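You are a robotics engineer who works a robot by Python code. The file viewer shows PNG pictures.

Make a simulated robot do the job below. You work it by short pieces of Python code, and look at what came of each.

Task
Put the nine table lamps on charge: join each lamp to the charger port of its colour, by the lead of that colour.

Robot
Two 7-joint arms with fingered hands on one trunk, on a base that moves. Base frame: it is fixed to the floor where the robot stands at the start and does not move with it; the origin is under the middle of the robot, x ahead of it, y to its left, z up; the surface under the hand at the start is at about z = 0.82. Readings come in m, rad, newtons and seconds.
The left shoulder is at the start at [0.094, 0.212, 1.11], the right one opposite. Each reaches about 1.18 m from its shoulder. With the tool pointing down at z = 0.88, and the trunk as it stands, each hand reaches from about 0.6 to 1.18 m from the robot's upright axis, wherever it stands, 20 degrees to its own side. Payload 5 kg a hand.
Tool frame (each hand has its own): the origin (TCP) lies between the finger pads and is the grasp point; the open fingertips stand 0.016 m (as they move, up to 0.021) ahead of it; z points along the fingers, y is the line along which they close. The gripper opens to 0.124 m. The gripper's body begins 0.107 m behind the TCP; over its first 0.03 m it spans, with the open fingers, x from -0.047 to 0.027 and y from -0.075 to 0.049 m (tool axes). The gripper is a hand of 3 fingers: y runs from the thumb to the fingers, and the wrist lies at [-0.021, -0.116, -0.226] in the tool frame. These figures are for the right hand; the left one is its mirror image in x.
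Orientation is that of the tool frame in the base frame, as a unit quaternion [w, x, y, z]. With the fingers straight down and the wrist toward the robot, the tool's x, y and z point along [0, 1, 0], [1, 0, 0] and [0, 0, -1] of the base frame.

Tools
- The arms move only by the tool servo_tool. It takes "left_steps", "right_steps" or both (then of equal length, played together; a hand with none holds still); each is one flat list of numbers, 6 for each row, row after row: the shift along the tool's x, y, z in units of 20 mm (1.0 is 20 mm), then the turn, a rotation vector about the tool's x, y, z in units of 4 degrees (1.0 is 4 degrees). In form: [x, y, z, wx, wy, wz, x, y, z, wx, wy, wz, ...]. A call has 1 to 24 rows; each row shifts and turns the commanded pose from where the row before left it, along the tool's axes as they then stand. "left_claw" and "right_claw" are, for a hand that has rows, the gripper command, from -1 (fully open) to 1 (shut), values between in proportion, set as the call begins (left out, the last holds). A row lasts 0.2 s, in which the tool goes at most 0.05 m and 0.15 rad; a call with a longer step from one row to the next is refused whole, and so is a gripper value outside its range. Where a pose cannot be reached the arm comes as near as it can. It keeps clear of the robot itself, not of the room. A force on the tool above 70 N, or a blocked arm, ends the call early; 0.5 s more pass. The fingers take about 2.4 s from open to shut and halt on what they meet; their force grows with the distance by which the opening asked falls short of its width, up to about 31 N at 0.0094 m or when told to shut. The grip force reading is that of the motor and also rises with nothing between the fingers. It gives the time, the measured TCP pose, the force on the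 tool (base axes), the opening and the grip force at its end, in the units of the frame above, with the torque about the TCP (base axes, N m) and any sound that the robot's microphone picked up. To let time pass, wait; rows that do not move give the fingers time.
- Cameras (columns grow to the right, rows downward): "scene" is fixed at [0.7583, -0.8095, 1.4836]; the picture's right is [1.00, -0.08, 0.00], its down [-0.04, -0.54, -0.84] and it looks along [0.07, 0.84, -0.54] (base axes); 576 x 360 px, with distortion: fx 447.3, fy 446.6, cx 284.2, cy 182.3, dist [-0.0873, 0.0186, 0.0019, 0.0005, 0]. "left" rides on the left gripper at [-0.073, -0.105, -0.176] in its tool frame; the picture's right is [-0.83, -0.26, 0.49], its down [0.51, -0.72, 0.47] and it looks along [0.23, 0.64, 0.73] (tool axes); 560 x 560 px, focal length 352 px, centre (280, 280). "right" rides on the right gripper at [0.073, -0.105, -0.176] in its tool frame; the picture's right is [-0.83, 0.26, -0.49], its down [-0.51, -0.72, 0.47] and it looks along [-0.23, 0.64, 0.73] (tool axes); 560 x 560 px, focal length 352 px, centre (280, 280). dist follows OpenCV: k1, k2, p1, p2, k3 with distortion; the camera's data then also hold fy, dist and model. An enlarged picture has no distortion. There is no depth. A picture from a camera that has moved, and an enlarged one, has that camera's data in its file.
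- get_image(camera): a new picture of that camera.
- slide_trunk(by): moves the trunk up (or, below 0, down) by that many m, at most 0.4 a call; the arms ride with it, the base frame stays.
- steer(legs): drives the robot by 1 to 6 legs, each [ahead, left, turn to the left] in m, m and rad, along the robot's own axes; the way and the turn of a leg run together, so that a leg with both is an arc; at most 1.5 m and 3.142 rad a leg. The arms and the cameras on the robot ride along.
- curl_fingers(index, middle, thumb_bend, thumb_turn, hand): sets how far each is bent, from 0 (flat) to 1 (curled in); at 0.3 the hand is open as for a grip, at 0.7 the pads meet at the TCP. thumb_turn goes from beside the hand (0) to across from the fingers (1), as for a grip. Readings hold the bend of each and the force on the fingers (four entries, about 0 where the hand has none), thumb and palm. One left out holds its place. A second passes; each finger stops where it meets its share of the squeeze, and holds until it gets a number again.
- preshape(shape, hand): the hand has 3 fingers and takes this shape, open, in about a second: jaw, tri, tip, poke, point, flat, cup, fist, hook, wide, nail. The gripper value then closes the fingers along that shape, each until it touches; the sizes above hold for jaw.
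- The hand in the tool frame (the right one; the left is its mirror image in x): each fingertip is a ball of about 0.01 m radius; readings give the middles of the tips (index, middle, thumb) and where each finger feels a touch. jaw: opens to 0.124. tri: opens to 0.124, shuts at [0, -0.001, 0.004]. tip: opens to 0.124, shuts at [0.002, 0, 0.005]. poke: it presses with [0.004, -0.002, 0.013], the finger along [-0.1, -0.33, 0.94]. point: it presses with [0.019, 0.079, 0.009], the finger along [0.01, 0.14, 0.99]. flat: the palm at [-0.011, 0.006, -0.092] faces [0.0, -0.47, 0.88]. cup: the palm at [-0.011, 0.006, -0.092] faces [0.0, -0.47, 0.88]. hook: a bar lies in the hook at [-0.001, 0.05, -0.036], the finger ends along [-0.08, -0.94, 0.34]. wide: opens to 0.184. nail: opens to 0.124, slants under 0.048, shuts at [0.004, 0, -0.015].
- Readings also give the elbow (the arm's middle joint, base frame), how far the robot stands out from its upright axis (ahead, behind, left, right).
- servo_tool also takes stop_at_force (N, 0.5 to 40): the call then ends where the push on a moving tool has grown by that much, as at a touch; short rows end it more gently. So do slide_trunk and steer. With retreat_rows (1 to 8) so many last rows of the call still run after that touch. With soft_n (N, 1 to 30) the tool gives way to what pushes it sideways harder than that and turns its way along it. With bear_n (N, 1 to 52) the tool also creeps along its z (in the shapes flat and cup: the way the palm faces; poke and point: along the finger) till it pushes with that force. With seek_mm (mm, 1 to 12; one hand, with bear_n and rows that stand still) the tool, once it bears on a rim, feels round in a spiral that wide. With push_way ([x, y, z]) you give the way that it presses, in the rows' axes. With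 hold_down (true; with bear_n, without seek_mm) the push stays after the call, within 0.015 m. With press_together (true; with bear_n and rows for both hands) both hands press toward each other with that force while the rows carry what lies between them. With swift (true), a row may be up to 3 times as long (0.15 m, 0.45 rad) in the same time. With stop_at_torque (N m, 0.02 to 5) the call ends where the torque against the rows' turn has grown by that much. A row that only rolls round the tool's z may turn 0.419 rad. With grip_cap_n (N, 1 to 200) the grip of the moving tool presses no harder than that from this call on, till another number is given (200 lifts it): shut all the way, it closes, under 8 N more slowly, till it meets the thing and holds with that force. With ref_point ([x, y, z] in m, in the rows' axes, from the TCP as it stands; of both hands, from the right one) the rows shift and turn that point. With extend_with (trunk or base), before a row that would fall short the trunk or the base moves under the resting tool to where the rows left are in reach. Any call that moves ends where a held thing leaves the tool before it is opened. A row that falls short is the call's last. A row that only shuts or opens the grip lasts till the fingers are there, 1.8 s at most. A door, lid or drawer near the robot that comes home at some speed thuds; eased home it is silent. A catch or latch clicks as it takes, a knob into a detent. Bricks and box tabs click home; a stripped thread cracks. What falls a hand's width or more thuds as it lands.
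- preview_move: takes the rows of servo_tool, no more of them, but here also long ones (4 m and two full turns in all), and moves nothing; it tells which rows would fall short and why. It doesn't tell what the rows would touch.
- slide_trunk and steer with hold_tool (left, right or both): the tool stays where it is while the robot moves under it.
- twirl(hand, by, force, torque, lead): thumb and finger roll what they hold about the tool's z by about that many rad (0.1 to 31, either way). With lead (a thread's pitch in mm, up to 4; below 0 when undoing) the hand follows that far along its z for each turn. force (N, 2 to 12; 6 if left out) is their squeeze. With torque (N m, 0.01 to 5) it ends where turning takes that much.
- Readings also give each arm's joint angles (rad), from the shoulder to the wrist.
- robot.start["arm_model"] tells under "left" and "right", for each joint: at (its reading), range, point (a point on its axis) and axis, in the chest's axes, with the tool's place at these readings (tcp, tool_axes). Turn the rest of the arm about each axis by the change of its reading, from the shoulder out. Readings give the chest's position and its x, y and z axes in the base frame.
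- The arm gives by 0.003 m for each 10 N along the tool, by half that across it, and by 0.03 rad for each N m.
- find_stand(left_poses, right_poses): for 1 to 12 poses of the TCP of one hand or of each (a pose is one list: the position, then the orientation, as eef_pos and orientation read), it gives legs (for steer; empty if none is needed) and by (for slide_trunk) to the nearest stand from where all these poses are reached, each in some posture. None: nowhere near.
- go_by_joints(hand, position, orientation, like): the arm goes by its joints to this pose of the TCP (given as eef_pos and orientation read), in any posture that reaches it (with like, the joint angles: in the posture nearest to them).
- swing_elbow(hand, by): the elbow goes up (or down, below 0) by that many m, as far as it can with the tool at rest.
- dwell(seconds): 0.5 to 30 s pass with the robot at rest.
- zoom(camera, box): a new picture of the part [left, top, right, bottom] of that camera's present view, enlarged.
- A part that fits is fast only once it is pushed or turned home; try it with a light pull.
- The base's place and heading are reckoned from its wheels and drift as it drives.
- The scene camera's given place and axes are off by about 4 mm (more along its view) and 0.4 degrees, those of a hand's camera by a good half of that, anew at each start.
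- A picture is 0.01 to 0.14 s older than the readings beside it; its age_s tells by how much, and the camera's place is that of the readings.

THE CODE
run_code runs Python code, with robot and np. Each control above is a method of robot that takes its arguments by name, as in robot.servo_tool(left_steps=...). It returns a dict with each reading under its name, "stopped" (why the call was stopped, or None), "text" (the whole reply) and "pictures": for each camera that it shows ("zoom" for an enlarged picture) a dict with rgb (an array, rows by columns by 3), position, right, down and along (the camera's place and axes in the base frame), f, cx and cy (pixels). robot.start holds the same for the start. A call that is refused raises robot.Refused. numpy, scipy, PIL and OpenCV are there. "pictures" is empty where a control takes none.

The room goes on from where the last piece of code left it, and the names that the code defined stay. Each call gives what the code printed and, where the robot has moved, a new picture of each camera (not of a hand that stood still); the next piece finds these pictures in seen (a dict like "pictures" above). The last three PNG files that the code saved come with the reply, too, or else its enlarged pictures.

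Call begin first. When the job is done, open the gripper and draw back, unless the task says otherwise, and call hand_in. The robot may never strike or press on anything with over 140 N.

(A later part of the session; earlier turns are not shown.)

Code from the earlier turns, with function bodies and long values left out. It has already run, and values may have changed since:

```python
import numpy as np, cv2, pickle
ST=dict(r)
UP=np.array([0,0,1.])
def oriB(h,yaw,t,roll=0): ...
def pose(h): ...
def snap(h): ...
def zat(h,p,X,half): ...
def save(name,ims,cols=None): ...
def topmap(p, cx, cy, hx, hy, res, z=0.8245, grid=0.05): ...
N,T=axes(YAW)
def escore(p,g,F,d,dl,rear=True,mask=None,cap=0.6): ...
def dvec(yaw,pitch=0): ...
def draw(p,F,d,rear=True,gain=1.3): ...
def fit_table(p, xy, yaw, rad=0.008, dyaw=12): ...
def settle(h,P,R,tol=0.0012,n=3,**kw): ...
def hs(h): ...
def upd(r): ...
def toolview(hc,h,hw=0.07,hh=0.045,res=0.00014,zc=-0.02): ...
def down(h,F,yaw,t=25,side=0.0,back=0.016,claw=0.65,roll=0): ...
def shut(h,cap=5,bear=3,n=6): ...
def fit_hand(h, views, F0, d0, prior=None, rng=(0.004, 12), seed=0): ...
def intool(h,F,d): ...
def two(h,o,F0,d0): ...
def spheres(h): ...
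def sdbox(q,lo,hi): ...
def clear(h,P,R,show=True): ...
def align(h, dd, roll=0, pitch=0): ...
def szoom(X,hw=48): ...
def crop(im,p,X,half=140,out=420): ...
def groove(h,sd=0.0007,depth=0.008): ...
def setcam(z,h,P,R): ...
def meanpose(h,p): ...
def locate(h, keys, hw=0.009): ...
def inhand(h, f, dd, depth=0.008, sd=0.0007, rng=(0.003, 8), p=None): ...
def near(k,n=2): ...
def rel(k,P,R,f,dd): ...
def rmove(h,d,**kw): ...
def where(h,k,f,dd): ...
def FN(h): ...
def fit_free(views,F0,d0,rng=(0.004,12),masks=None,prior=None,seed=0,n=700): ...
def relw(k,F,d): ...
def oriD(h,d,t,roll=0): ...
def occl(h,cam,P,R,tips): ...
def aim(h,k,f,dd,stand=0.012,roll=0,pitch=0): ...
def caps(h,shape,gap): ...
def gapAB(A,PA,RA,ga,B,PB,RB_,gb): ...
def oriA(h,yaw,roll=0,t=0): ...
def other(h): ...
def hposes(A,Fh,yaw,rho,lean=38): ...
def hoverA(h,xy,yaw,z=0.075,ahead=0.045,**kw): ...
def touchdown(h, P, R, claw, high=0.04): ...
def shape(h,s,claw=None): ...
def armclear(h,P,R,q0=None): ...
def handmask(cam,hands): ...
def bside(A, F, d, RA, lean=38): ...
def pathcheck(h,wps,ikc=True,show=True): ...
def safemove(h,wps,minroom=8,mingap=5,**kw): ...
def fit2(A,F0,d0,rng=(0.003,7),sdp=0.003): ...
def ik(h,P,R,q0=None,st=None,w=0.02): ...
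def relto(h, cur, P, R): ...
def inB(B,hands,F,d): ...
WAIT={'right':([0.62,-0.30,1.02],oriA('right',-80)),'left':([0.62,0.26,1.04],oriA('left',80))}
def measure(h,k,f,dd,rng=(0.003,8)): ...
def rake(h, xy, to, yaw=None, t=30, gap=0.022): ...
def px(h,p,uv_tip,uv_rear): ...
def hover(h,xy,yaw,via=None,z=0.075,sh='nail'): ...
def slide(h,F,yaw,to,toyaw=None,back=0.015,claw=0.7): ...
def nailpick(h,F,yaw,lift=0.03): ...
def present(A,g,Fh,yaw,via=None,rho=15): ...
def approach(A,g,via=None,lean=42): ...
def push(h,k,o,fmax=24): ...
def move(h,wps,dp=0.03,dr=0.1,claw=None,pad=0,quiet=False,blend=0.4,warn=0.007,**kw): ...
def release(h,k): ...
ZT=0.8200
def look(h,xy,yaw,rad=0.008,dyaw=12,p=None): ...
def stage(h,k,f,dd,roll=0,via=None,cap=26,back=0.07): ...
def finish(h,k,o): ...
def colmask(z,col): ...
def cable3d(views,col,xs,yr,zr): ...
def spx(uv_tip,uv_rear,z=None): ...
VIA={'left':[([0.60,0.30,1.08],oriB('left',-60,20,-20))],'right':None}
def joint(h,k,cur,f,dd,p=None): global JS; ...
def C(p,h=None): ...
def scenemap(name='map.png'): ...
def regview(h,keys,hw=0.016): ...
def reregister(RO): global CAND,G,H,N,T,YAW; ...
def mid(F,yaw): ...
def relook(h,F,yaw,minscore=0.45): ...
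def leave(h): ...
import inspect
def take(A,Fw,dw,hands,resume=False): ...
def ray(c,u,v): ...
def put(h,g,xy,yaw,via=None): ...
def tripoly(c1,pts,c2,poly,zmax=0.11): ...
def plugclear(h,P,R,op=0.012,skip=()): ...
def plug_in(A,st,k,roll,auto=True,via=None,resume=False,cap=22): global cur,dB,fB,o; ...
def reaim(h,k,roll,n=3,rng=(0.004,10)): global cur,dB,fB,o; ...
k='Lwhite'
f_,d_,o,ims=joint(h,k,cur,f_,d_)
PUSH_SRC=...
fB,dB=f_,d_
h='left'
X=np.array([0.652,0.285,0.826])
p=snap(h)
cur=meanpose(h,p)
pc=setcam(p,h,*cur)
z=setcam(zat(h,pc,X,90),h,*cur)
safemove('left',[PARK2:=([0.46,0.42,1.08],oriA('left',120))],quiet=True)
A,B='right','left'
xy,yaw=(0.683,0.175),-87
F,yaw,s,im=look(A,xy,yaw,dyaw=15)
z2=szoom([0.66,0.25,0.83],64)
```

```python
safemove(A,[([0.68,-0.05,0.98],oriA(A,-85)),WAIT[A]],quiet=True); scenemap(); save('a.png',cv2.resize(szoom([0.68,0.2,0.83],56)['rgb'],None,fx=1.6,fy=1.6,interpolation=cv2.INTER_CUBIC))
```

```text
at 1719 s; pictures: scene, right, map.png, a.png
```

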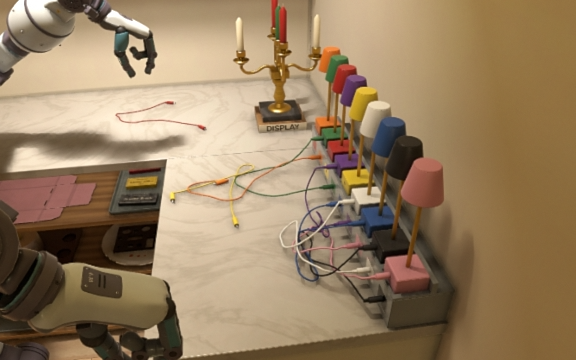

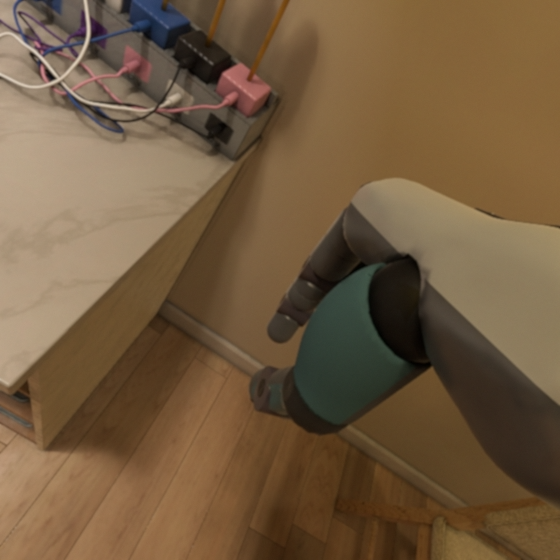

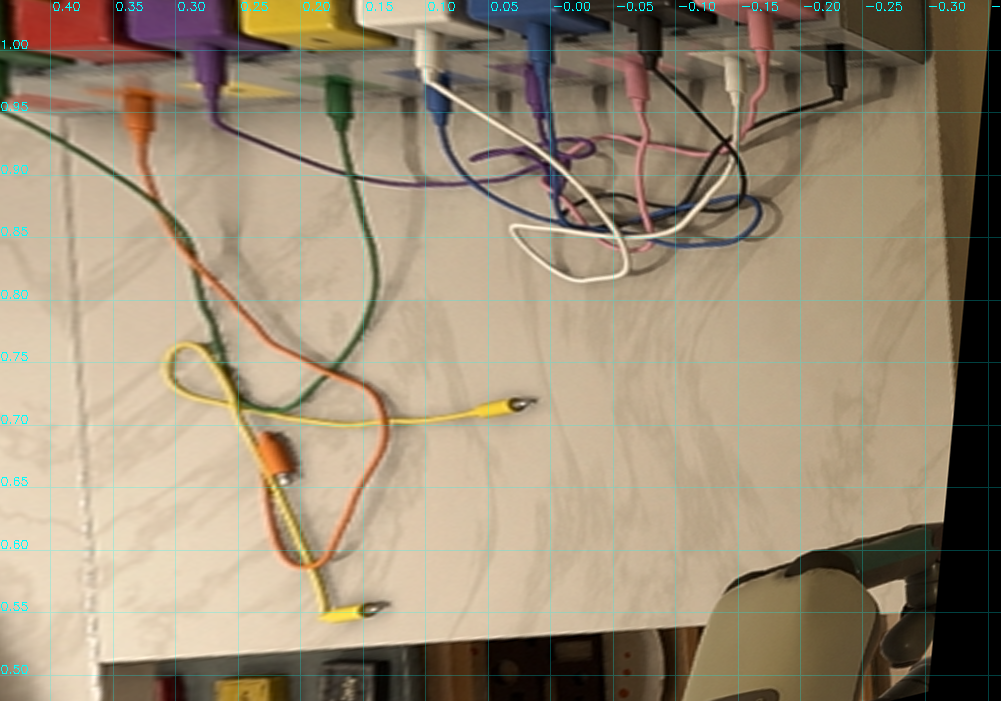

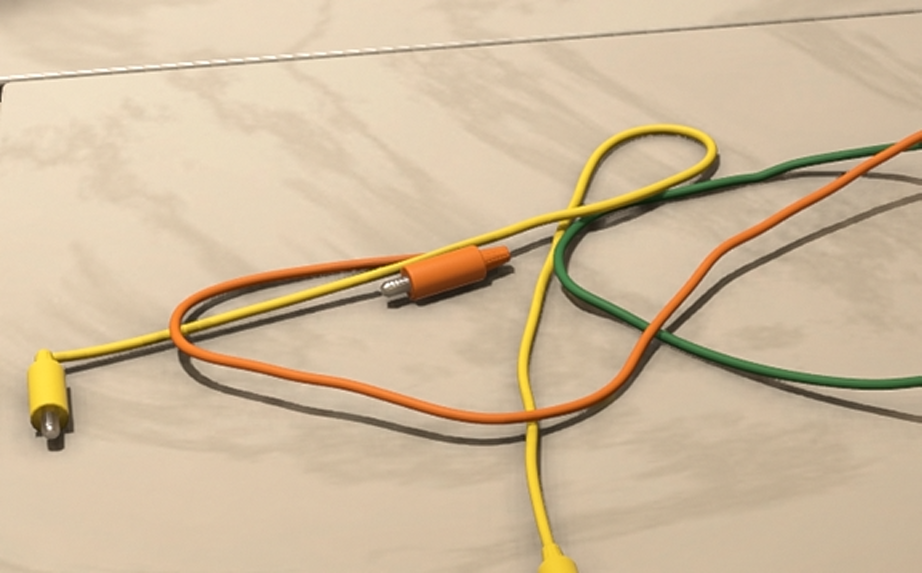

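```python
xy,yaw=(0.549,0.16),-82
hover(A,xy,yaw,via=[([0.60,-0.1,1.0],oriA(A,-85))]); F,yaw,s,im=look(A,xy,yaw,dyaw=15); save('c.png',im)
pp=C(snap(A),A); print(pp['position'])
```

```text
q [2.248, -0.024, -1.59, 1.922, -2.15, 1.677, -1.353]
plug front [0.5518 0.1448 0.8259] yaw -80.8 score 0.90
[0.4404 0.178  1.0743]
at 1727 s; pictures: scene, right, c.png
```

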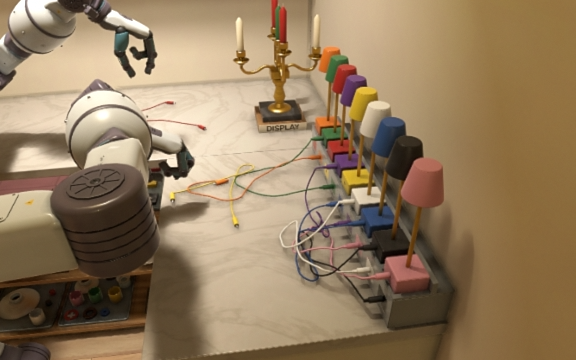

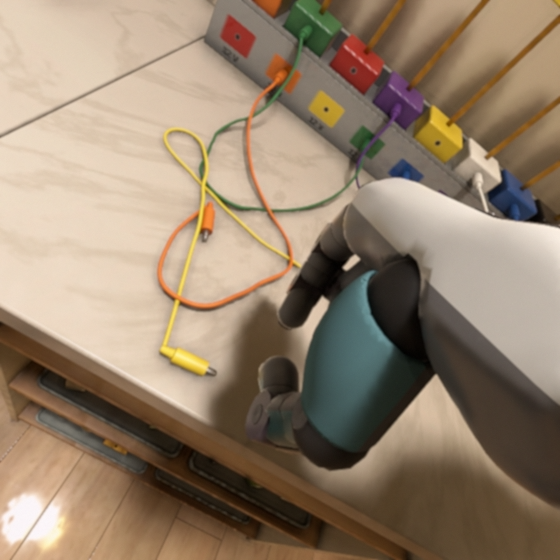

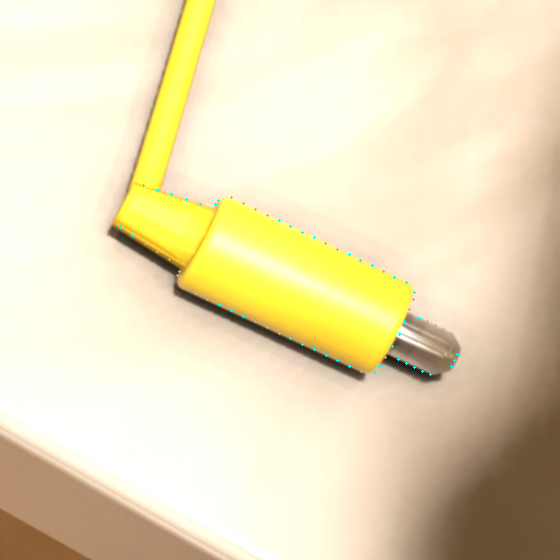

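```python
g=nailpick(A,F,yaw,lift=0.02)
P,R=pose(A)
r=safemove(A,[([0.57,0.08,P[2]],oriA(A,-90)),([0.60,-0.08,P[2]],oriA(A,-95))],dp=0.005,stop_at_force=3,quiet=True,pad=1); hs(A)
save('a.png',zat(A,snap(A),[0.66,0.12,0.83],150)['rgb'])
```

```text
down: off plan [ 0.8  0.7 -0.1] touch [[0.01, 0.0148, -0.0036], None, None]
None [0.5518 0.1465 0.815 ]
right open 0.0055 grip 4.9 ff [5.8, 0.0, 0.0, 0.0, 4.3, 0.0] tips [0.0057, 0.0106, -0.0153] [0.0026, -0.0146, -0.0169] touch [[0.006, 0.0042, -0.011], None, [0.0028, -0.0071, -0.0143]] F [0.15, -0.35, 2.24]
right open 0.0041 grip 12.3 ff [9.4, 0.0, 0.0, 0.1, 9.2, 0.0] tips [0.0077, 0.01, -0.0141] [0.0016, -0.0139, -0.0167] touch [[0.005, 0.0045, -0.0123], None, [0.0031, -0.0067, -0.0149]] F [0.2, -1.1, -0.6]
right open 0.0039 grip 11.6 ff [11.4, 0.0, 0.1, 0.0, 10.9, 0.0] tips [0.0059, 0.0101, -0.0146] [0.0048, -0.0154, -0.0158] touch [[0.0041, 0.003, -0.0114], None, [0.0038, -0.0078, -0.0135]] F [0.2, -0.1, -0.1]
at 1747 s; pictures: scene, right, a.png
```

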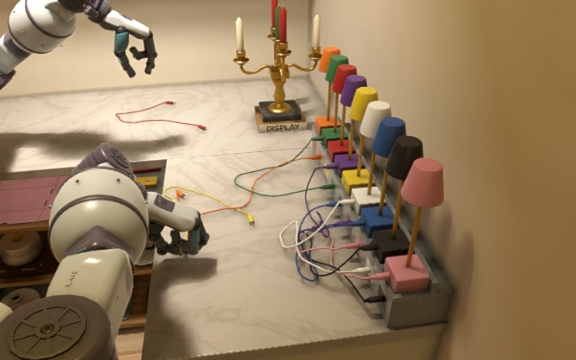

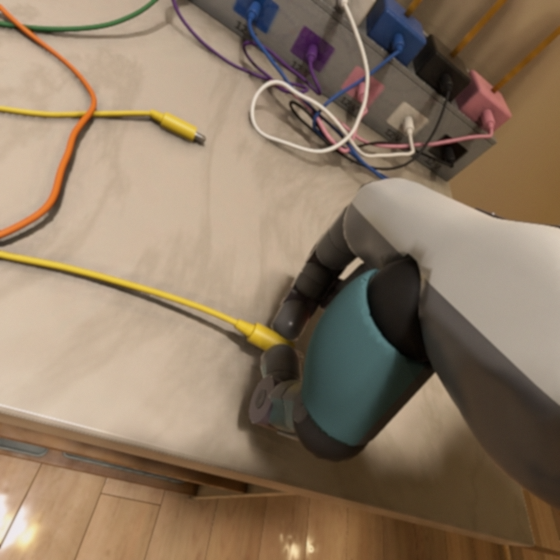

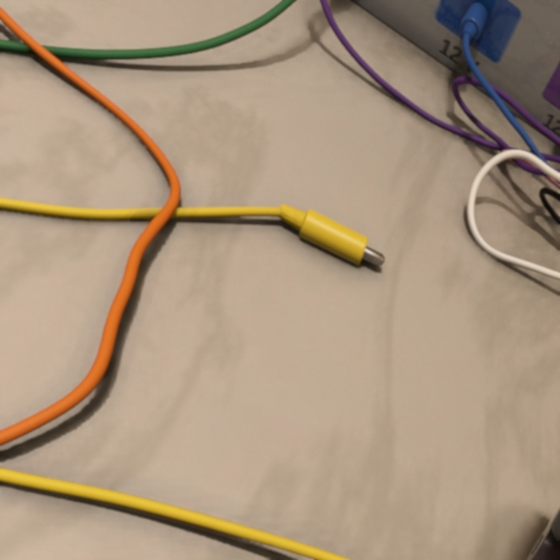

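```python
safemove('left',[([0.56,0.33,1.03],oriB('left',-70,5))],quiet=True,pad=2)
p=snap('left'); pc=C(p,'left'); z=C(zat('left',pc,[0.60,0.15,0.83],120),'left'); save('a.png',z['rgb']); save('map.png',topmap(pc,0.66,0.13,0.2,0.25,0.0006))
```

```text
at 1749 s; pictures: scene, left, a.png, map.png
```

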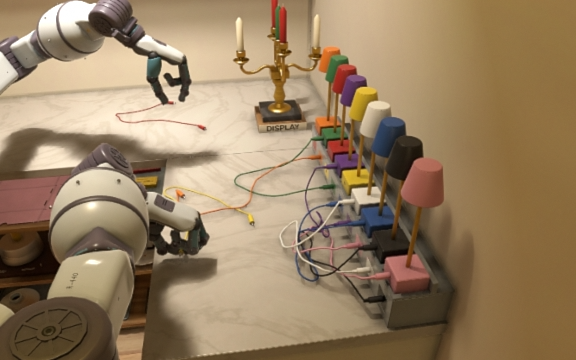

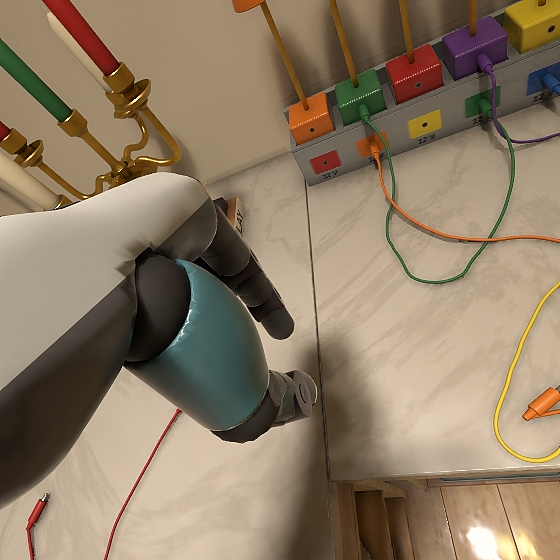

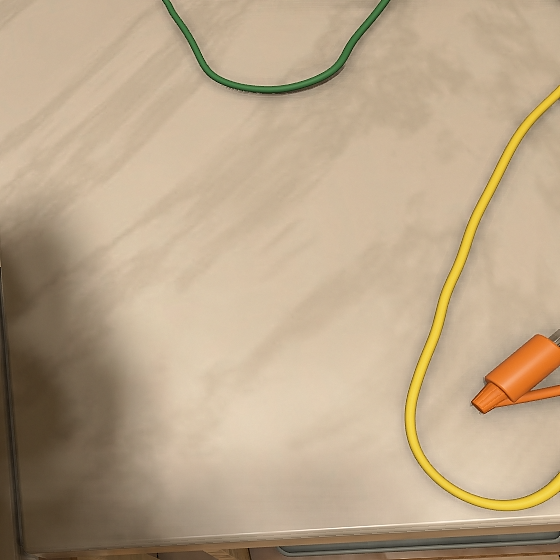

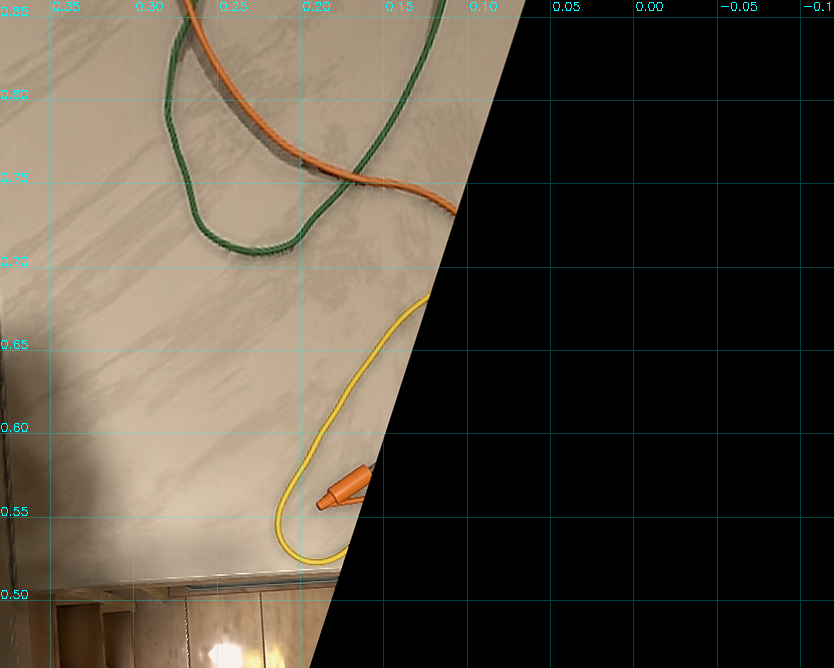

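```python
safemove('left',[PARK2],quiet=True)
up1=[([0.61,0.0,1.0],oriA(A,-90,5)),([0.66,0.10,1.22],oriA(A,-80,35))]; up2=[([0.69,0.13,1.41],oriA(A,-75,50))]
pathcheck(A,up1+up2)
r=safemove(A,up1,dp=0.008,stop_at_force=3,quiet=True,pad=2); hs(A)
save('a.png',cv2.resize(szoom([0.66,0.12,0.86],60)['rgb'],None,fx=1.4,fy=1.4,interpolation=cv2.INTER_CUBIC))
```

```text
path right room (46, 'dip', 'table') other hand (123, 'K0', 'K0') forearm-cand 0.429 ik miss 0.000 [ 2.71  0.05 -1.29  1.67 -2.51  1.51 -1.79]
right open 0.004 grip 12.3 ff [11.4, 0.0, 0.0, 0.1, 10.3, 0.0] tips [0.006, 0.0101, -0.0144] [0.0029, -0.0131, -0.016] touch [[0.0046, 0.0031, -0.0097], None, [0.003, -0.0064, -0.0132]] F [-0.07, 0.52, -0.11]
at 1770 s; pictures: scene, right, left, a.png
```

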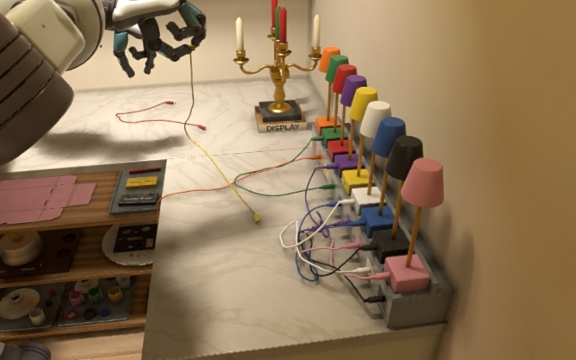

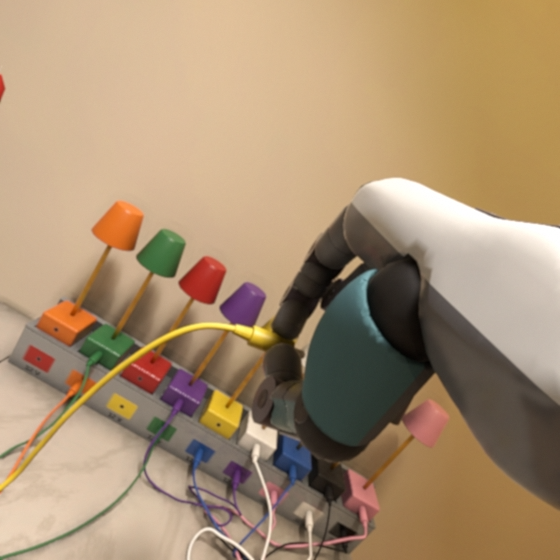

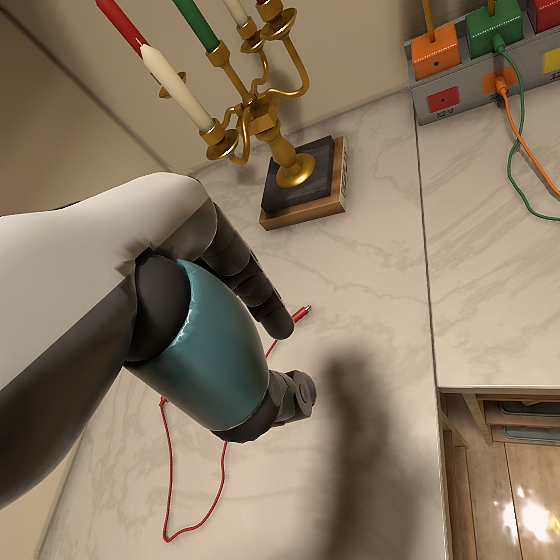

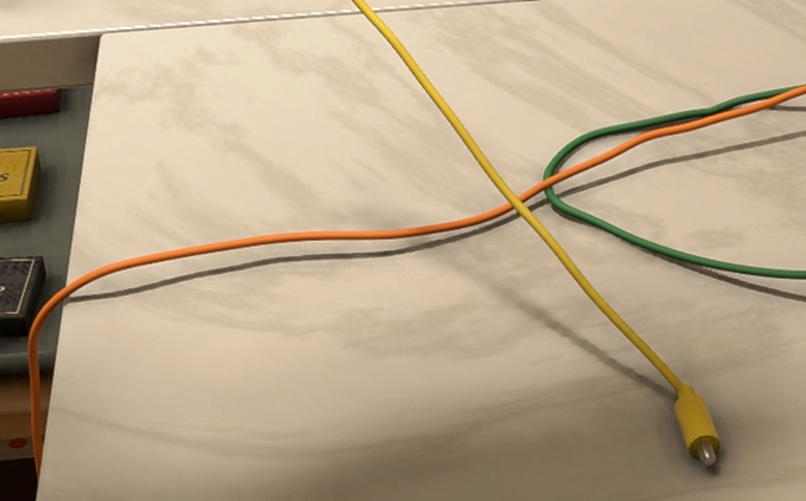

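```python
RA=oriA(A,-55,15)
safemove(A,[([0.66,-0.10,1.16],oriA(A,-75,25)),([0.68,-0.24,1.03],oriA(A,-65,15)),(np.array([0.74,-0.24,0.97])-RA@g[0],RA)],dp=0.014,dr=0.06,quiet=True,pad=2); hs(A)
save('b.png',zat(A,snap(A),pose(A)[0]+np.array([-0.02,0.08,-0.05]),170)['rgb'])
```

```text
right open 0.0032 grip 12.5 ff [11.9, 0.0, 0.0, 0.0, 10.3, 0.1] tips [0.006, 0.0101, -0.0144] [0.0034, -0.0145, -0.0163] touch [[0.0033, 0.0035, -0.0088], None, [0.0038, -0.0071, -0.0128]] F [0.43, 0.11, -0.51]
at 1783 s; pictures: scene, right, b.png
```

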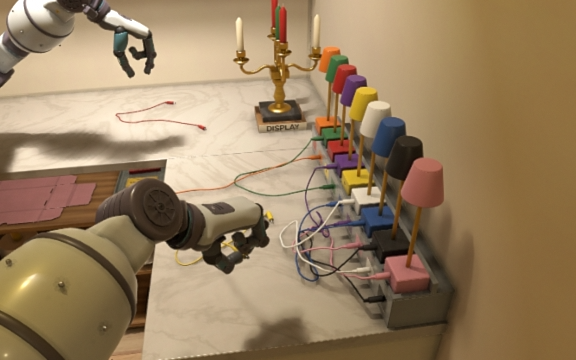

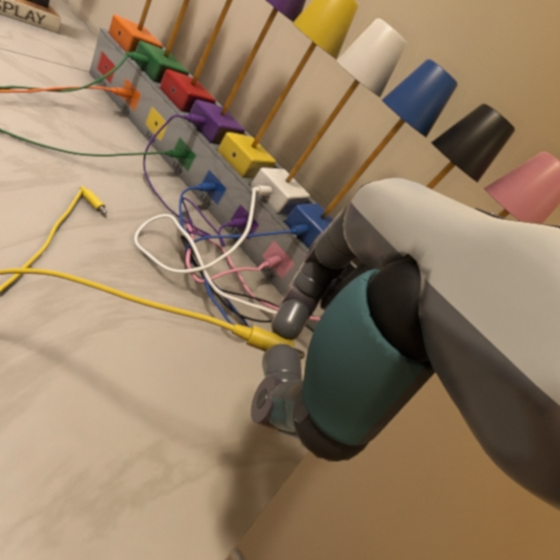

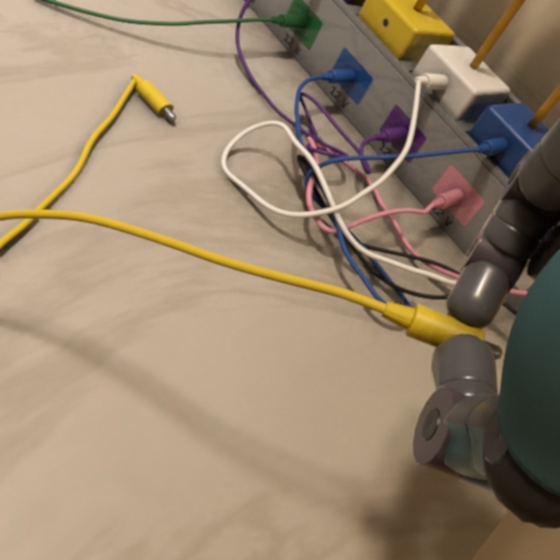

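```python
st=approach(A,g,via=VIA[B]); inB(B,st[2],st[0],st[1])
for roll in (-18,-12,-6):
    P,R=aim('left','Pyellow',fB,dB,0.0,roll); print(roll,plugclear('left',P+N*0.009,R,0.026),[c for c in clear('left',P+N*0.009,R,False) if c[2]!='table'][:2])
```

```text
two-view fit 1.62 shift in A axes [-0.2  0.1 -0.9] dir [-0.988  0.05  -0.146]
two-view fit 1.48 shift in A axes [ 0.8 -0.2  0. ] dir [-0.986  0.057 -0.156]
for B: back 19.1 across 1.7 outward 1.4
-18 (np.float64(0.0196), 'I2', 'Lgreen') [(18, 'thk', 'rack'), (22, 'dip', 'rack')]
-12 (np.float64(0.02), 'T1', 'Lpurple') [(18, 'thk', 'rack'), (22, 'dip', 'rack')]
-6 (np.float64(0.0146), 'T1', 'Lpurple') [(18, 'thk', 'rack'), (22, 'dip', 'rack')]
at 1801 s; pictures: scene, left, a.png
```

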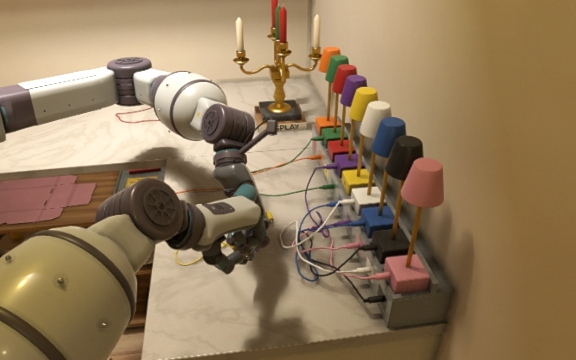

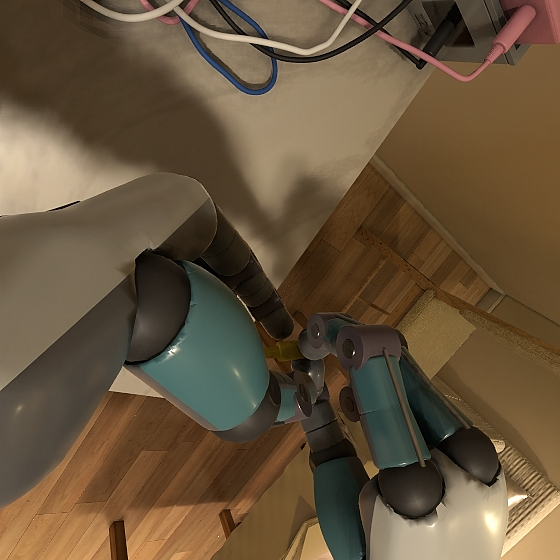

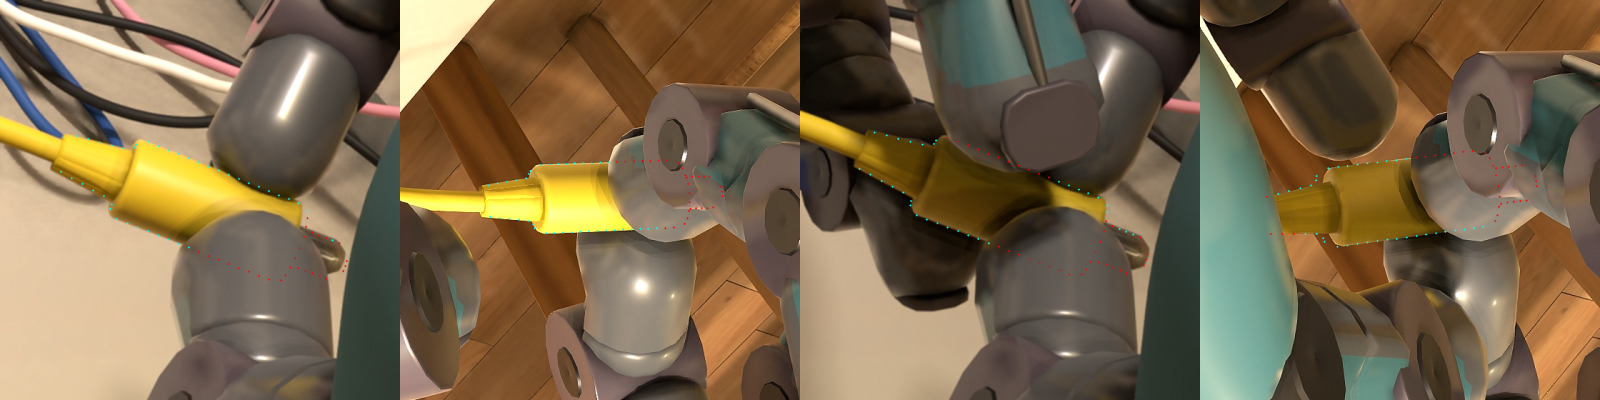

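```python
k='Pyellow'
P,R=aim('left',k,fB,dB,0.014,-14)
if plug_in(A,st,k,-14,via=[([0.76,0.0,0.99],R)]): leave(B)
```

```text
for B: back 19.1 across 1.7 outward 1.4
left open 0.0105 grip 6.2 ff [5.1, 0.0, 0.0, 0.0, 4.6, 0.1] tips [-0.003, 0.0145, 0.0046] [0.0001, -0.0134, 0.0036] touch [[-0.0031, 0.0077, 0.0044], None, [-0.0009, -0.0049, 0.003]] F [0.2, -0.17, -0.1]
left open 0.0078 grip 14.0 ff [12.4, 0.1, 0.0, 0.1, 12.2, 0.1] tips [-0.0041, 0.0137, 0.0054] [-0.0003, -0.0112, 0.0028] touch [[-0.0029, 0.0062, 0.0052], None, [-0.0006, -0.0043, 0.0037]] F [0.0, 0.6, -0.2]
fit 0.81 in tool: front [-0.0179 -0.0034  0.0175] dir [-0.7747 -0.1663  0.6101] lean 38.2 side -9.6 back 21.1 off [ 0.7 -1.1  0.5]
clear [(16, 'thk', 'rack'), (22, 'thk', 'base'), (26, 'dip', 'rack'), (32, 'dip', 'base')] [(30, 'mpip', 'table')]
left open 0.0059 grip 22.4 ff [20.9, 0.0, 0.0, 0.1, 20.9, 0.1] tips [-0.0024, 0.0125, 0.0046] [-0.0001, -0.0136, 0.003] touch [[-0.0016, 0.007, 0.0047], None, [-0.0015, -0.0052, 0.0042]] F [-0.13, -0.05, -0.18]
sockets ['Pred', 'Lorange', 'Pyellow', 'Lred'] shift [ 0.3  1.2 -0.1] res 0.4
fit 0.82 in tool: front [-0.0178 -0.0034  0.0169] dir [-0.786  -0.1169  0.6071] lean 37.7 side -6.7 back 21.3 off [ 0.2 -0.4  0.2]
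pin tip (in,left,up) mm [-12.9   3.3   1.1] yaw 3.2 pitch -0.0
joint fit 1.37, scene points 31 moved in tool [0.6 1.4 2.7] pin tip (in,left,up) mm [-12.    4.1  -1.9] yaw 3.0 pitch -1.3
sockets ['Pred', 'Lorange', 'Pyellow', 'Lred'] shift [ 0.2  1.8 -0.5] res 0.5
fit 0.83 in tool: front [-0.0178 -0.0034  0.0171] dir [-0.7851 -0.1188  0.6078] lean 37.7 side -6.8 back 21.4 off [ 0.3 -0.3  0.3]
pin tip (in,left,up) mm [-11.7  -1.4   2.9] yaw -0.2 pitch 1.1
joint fit 1.42, scene points 32 moved in tool [0.7 1.4 2.7] pin tip (in,left,up) mm [-10.7  -0.6  -0.1] yaw -0.3 pitch -0.4
q [2.4, 0.82, -2.025, 1.623, -2.14, 1.393, -0.178]
JS [ 1.416  32.      0.0031] angle 0.5 (20, 'thk', 'rack')
!! heard snap
['1.6:0.3(0.1,0.1)', '1.4:1.7(-0.5,0.4)', '3.7:3.3(-0.1,0.4)', '5.5:5.3(0.2,0.1)', '6.3:7.9(0.2,0.3)', '8.8:6.0(-0.3,-0.0)', '11.2:7.8(-0.9,-0.0)', '11.5:11.1(-0.8,-0.5)', '12.1:12.9(-0.2,-0.6)'] ['snap']
left open 0.007 grip 22.3 ff [21.9, 0.0, 0.0, 0.0, 22.3, 0.0] tips [-0.0024, 0.0125, 0.0046] [0.0003, -0.0115, 0.0032] touch [[-0.002, 0.0067, 0.0055], None, [-0.0014, -0.0054, 0.0032]] F [-12.85, -1.03, -0.61]
snap True
after easing [-1.3 -1.3 -0.2]
at 1852 s; pictures: scene, right, left, b.png, a.png, map.png
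```

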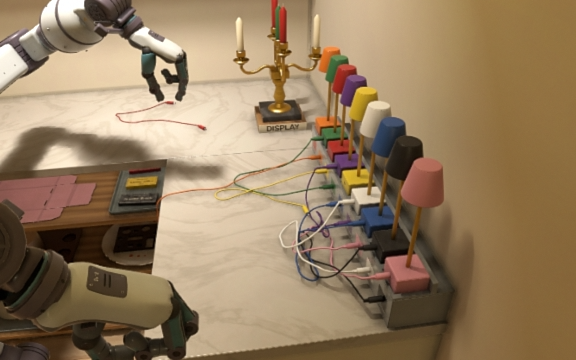

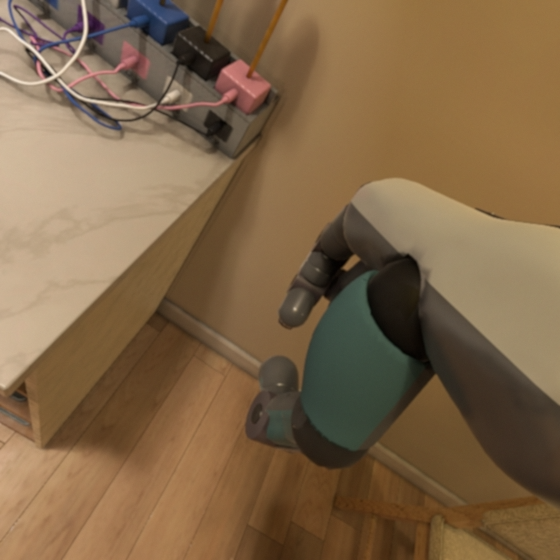

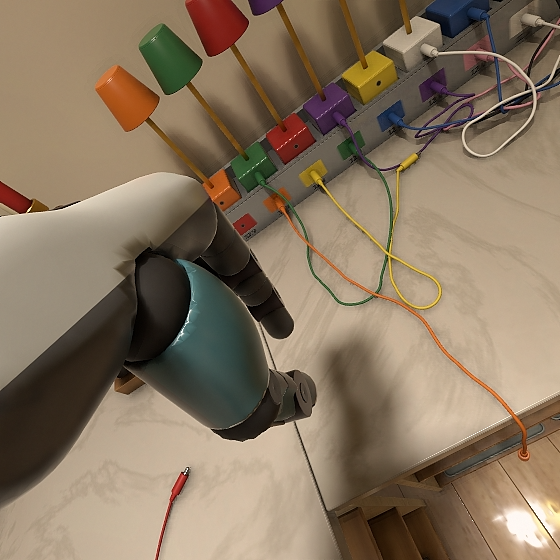

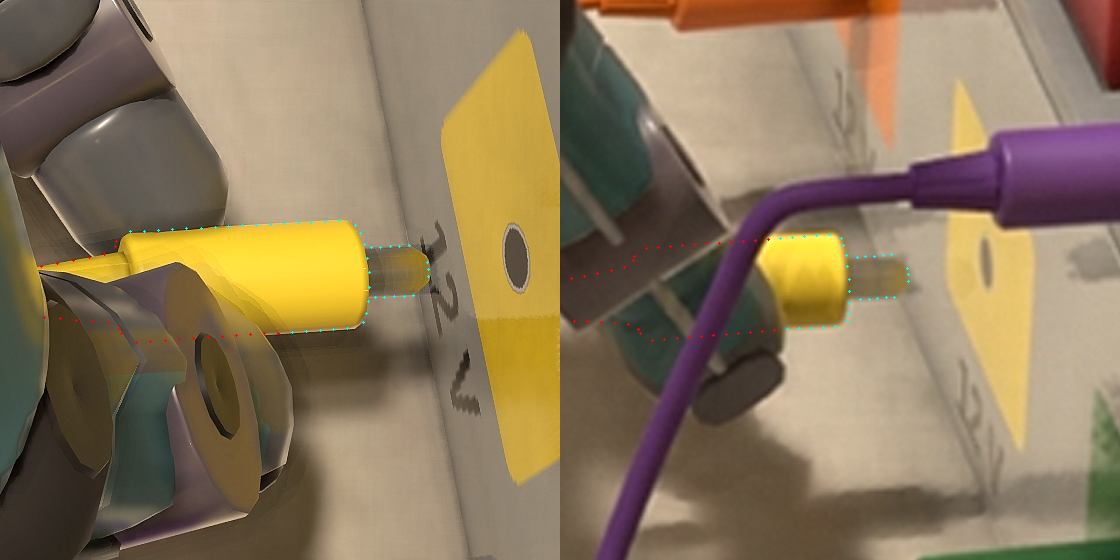

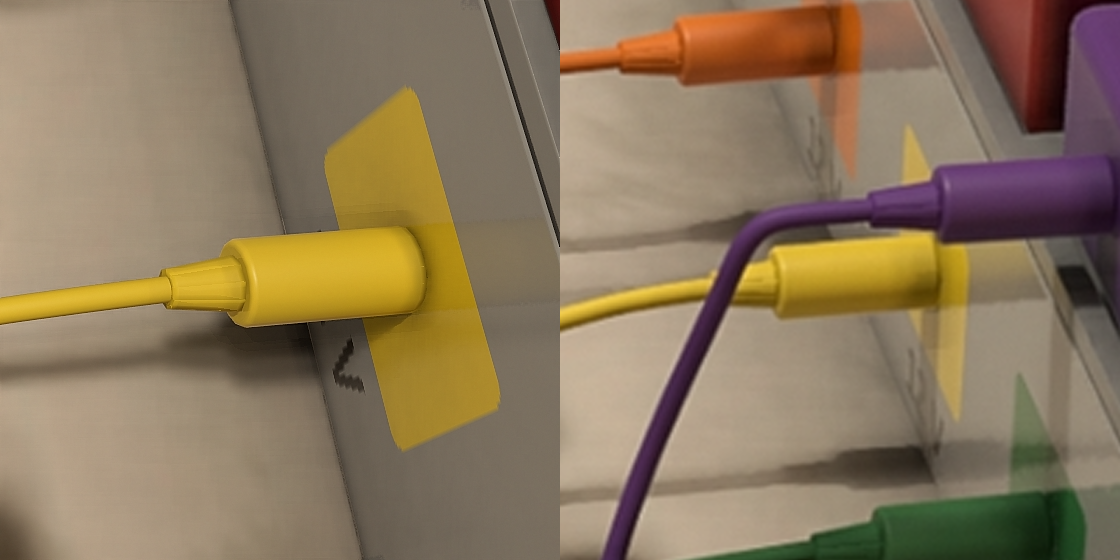

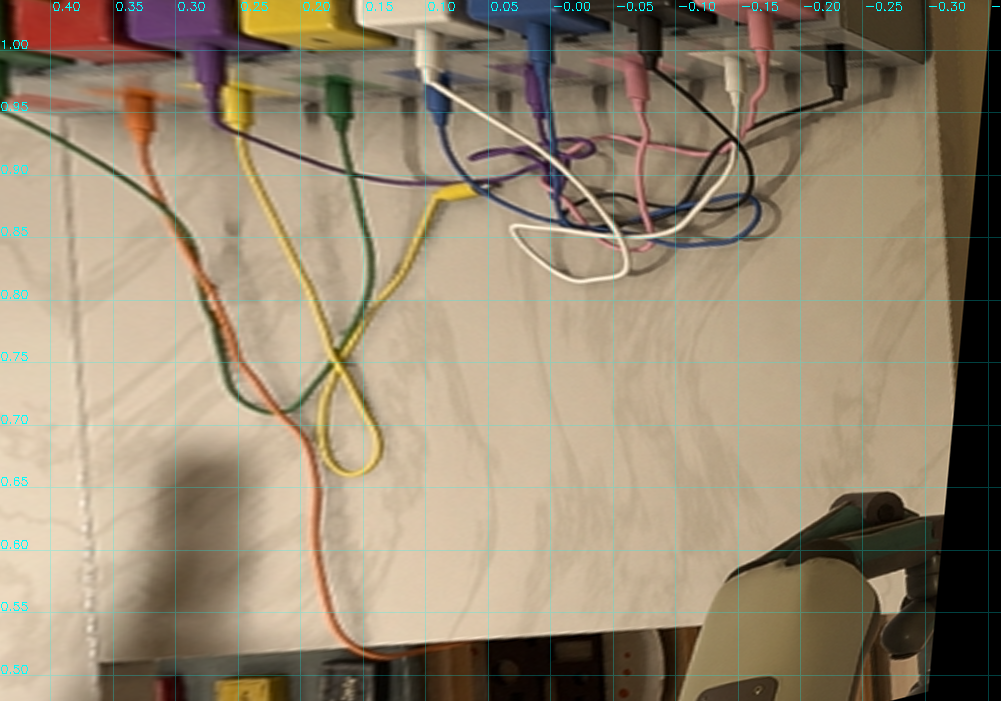

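```python
h='left'; R=oriB(h,-5,15)
safemove(h,[([0.56,0.24,1.0],oriB(h,-40,10)),([0.525,0.165,0.915],R)],quiet=True,pad=3,claw=0.75); print(ST['left_joint angles'])
X=np.array([0.56,0.175,0.83])
p=snap(h); cur=meanpose(h,p); pc=setcam(p,h,*cur); z=setcam(zat(h,pc,X+[0.02,0,0],100),h,*cur); z2=szoom(X,40)
save('a.png',[z['rgb']]); save('b.png',z2['rgb'])
```

```text
left at [0.5421 0.202  0.9589] err [17.1 37.  43.9] rot [  1.1   2.5 -17.3] F [0.6, -0.2, 0.0] stop  q [ 2.41  1.4  -1.64  2.51 -2.06  1.9  -0.9 ] elb [0.21 0.5  1.14]
[2.412, 1.398, -1.642, 2.512, -2.059, 1.902, -0.904]
at 1855 s; pictures: scene, left, a.png, b.png
```

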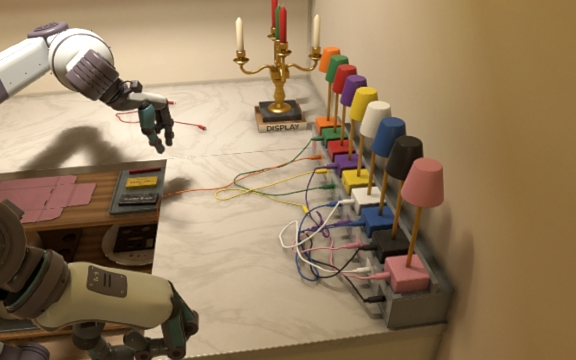

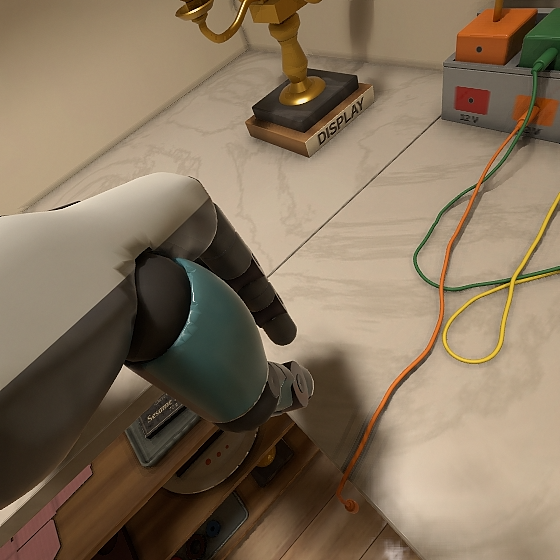

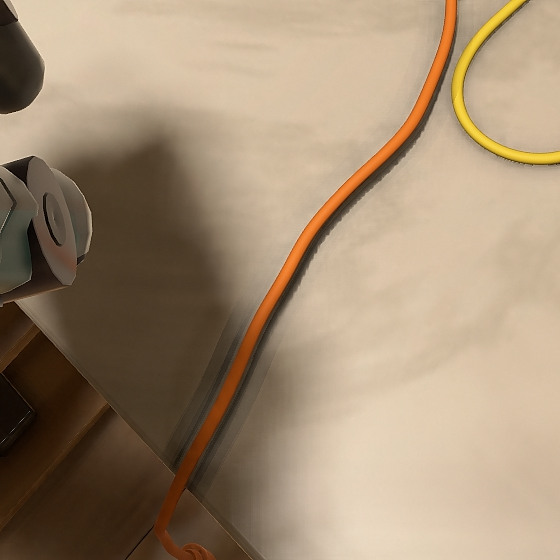

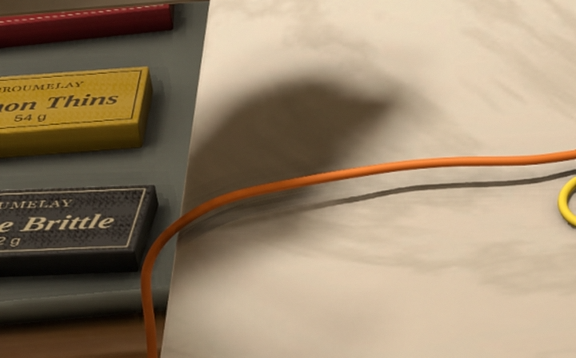

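```python
oc=tripoly(z,[(195,450),(225,390),(255,328),(290,265),(325,213),(375,165),(418,113)],z2,[(165,238),(200,210),(240,194),(300,181),(350,171),(400,165),(450,161),(520,160),(575,155)]); print(oc)
safemove('left',[([0.54,0.30,1.03],oriB('left',-55,5)),PARK2],quiet=True)
h='right'; i=3; X=oc[i,:3]; d_=oc[i+1,:3]-oc[i-1,:3]; yw=np.degrees(np.arctan2(d_[1],d_[0])); print(X,yw)
R=oriA(h,yw-10)
pathcheck(h,[([0.60,-0.1,1.0],oriA(h,-60)),(X+UP*0.07,R),(X-UP*0.01,R)])
```

```text
[[0.5278 0.1605 0.826  0.3616]
 [0.5454 0.1647 0.8312 0.4746]
 [0.5641 0.1706 0.831  0.3542]
 [0.5851 0.176  0.8312 0.0698]
 [0.6048 0.1797 0.8302 0.1319]
 [0.6269 0.1791 0.8306 0.4219]
 [0.6501 0.1815 0.8286 0.2244]]
[0.5851 0.176  0.8312] 12.531524604329324
path right room (9, 'dip', 'table') other hand (221, 'I2', 'I0') forearm-cand 0.349 ik miss 0.010 [ 2.35  0.02 -1.88  1.68 -1.57  0.6  -3.  ]
at 1858 s; pictures: scene, left
```

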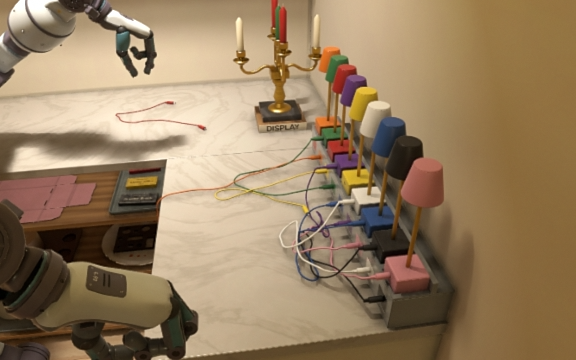

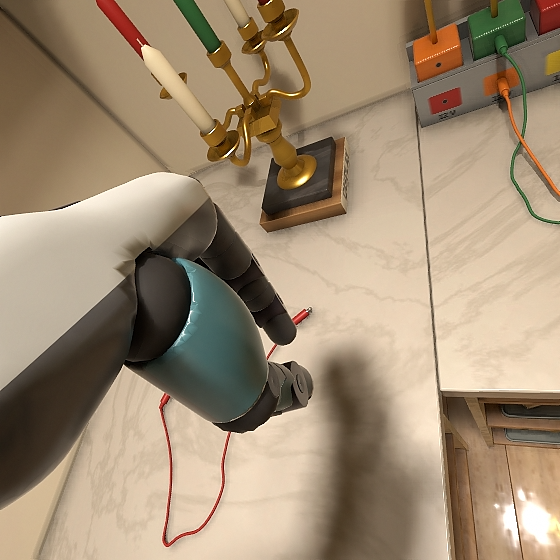

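```python
X=np.array([0.560,0.1693,0.831]); R=oriA(h,-14)
safemove(h,[([0.60,-0.1,1.0],oriA(h,-60)),(X+UP*0.07,R)],quiet=True,pad=1); print(ST['right_joint angles'])
shape(h,'nail'); upd(robot.servo_tool(right_steps=[0]*12,right_claw=0.72)); hs(h)
tp=np.array(ST['right_fingertips']); c=(tp[0]+tp[2])/2
P=X-R@np.array([c[0],c[1],0]); P[2]=ZT-0.0045
r=touchdown(h,P,R,0.72); hs(h)
i1=zat(h,snap(h),X,45)['rgb']
r=shut(h,cap=8,bear=1.5,n=3)
r=rmove(h,UP*0.03,dp=0.005,quiet=True,pad=1,stop_at_force=3,claw=1.0,grip_cap_n=12); hs(h)
save('a.png',[i1,zat(h,snap(h),X+UP*0.03,60)['rgb']])
```

```text
[2.269, 0.075, -1.614, 1.782, -1.773, 0.93, -2.669]
right open 0.0173 grip 0.0 ff [0.0, 0.0, 0.0, 0.1, 0.0, 0.1] tips [0.0043, 0.0195, -0.0142] [0.0025, -0.019, -0.0159] touch None F [0.12, 0.08, 0.03]
down: off plan [ 1.4 -1.4  0.6] touch [[0.0097, 0.0127, -0.0047], None, None]
right open 0.0176 grip 0.1 ff [1.4, 0.0, 0.0, 0.0, 0.0, 0.0] tips [0.0053, 0.0188, -0.0148] [0.0028, -0.0185, -0.0161] touch [[0.0097, 0.0127, -0.0047], None, None] F [-0.3, -0.3, 1.1]
None [0.5649 0.1669 0.8162]
right open 0.0 grip 7.8 ff [0.5, 0.0, 0.0, 0.1, 0.0, 0.0] tips [0.0054, 0.0064, -0.0147] [0.0031, -0.0113, -0.0156] touch [[0.0112, 0.0001, -0.0043], None, None] F [0.22, 0.44, 1.75]
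right open 0.0 grip 11.7 ff [0.0, 0.0, 0.0, 0.0, 0.0, 0.0] tips [0.0069, 0.0068, -0.0144] [0.0018, -0.0088, -0.0159] touch None F [0.7, -0.5, 0.6]
at 1875 s; pictures: scene, right, a.png
```

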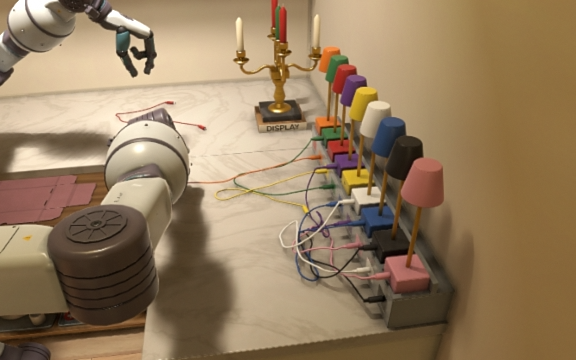

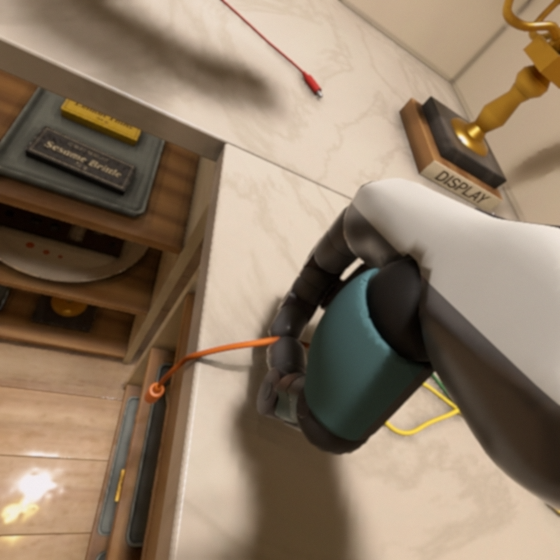

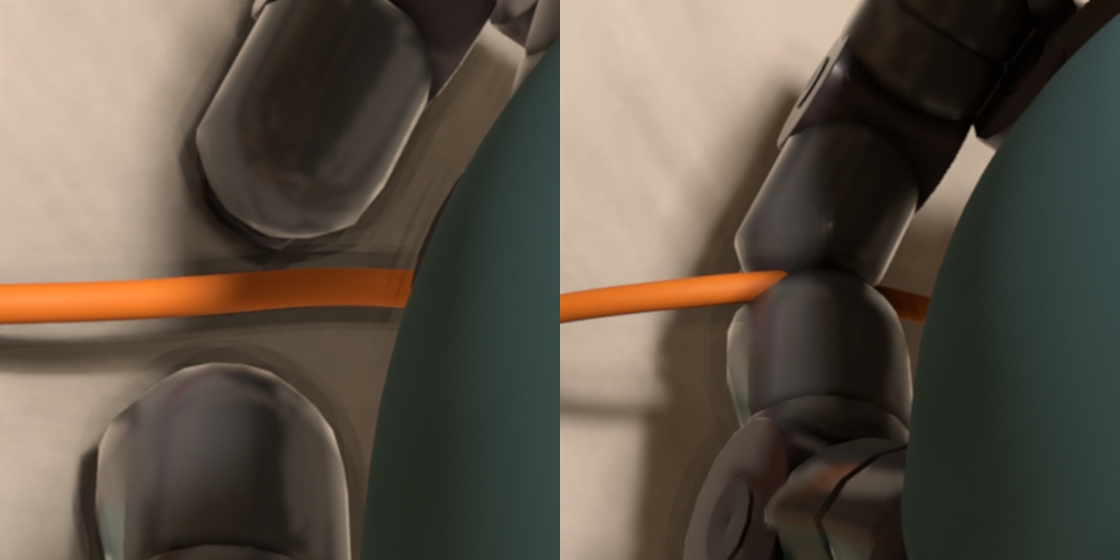

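```python
r=safemove(h,[([0.582,0.18,0.93],oriA(h,-20)),([0.635,0.215,1.01],oriA(h,-40))],dp=0.005,stop_at_force=3,quiet=True,pad=4); hs(h)
save('a.png',zat('left',snap('left'),[0.60,0.25,0.88],140)['rgb'])
```

```text
right open 0.0 grip 12.0 ff [0.0, 0.0, 0.1, 0.0, 0.0, 0.0] tips [0.0069, 0.0068, -0.0144] [0.0024, -0.0087, -0.0173] touch None F [0.03, -0.07, -0.47]
at 1889 s; pictures: scene, right, a.png
```

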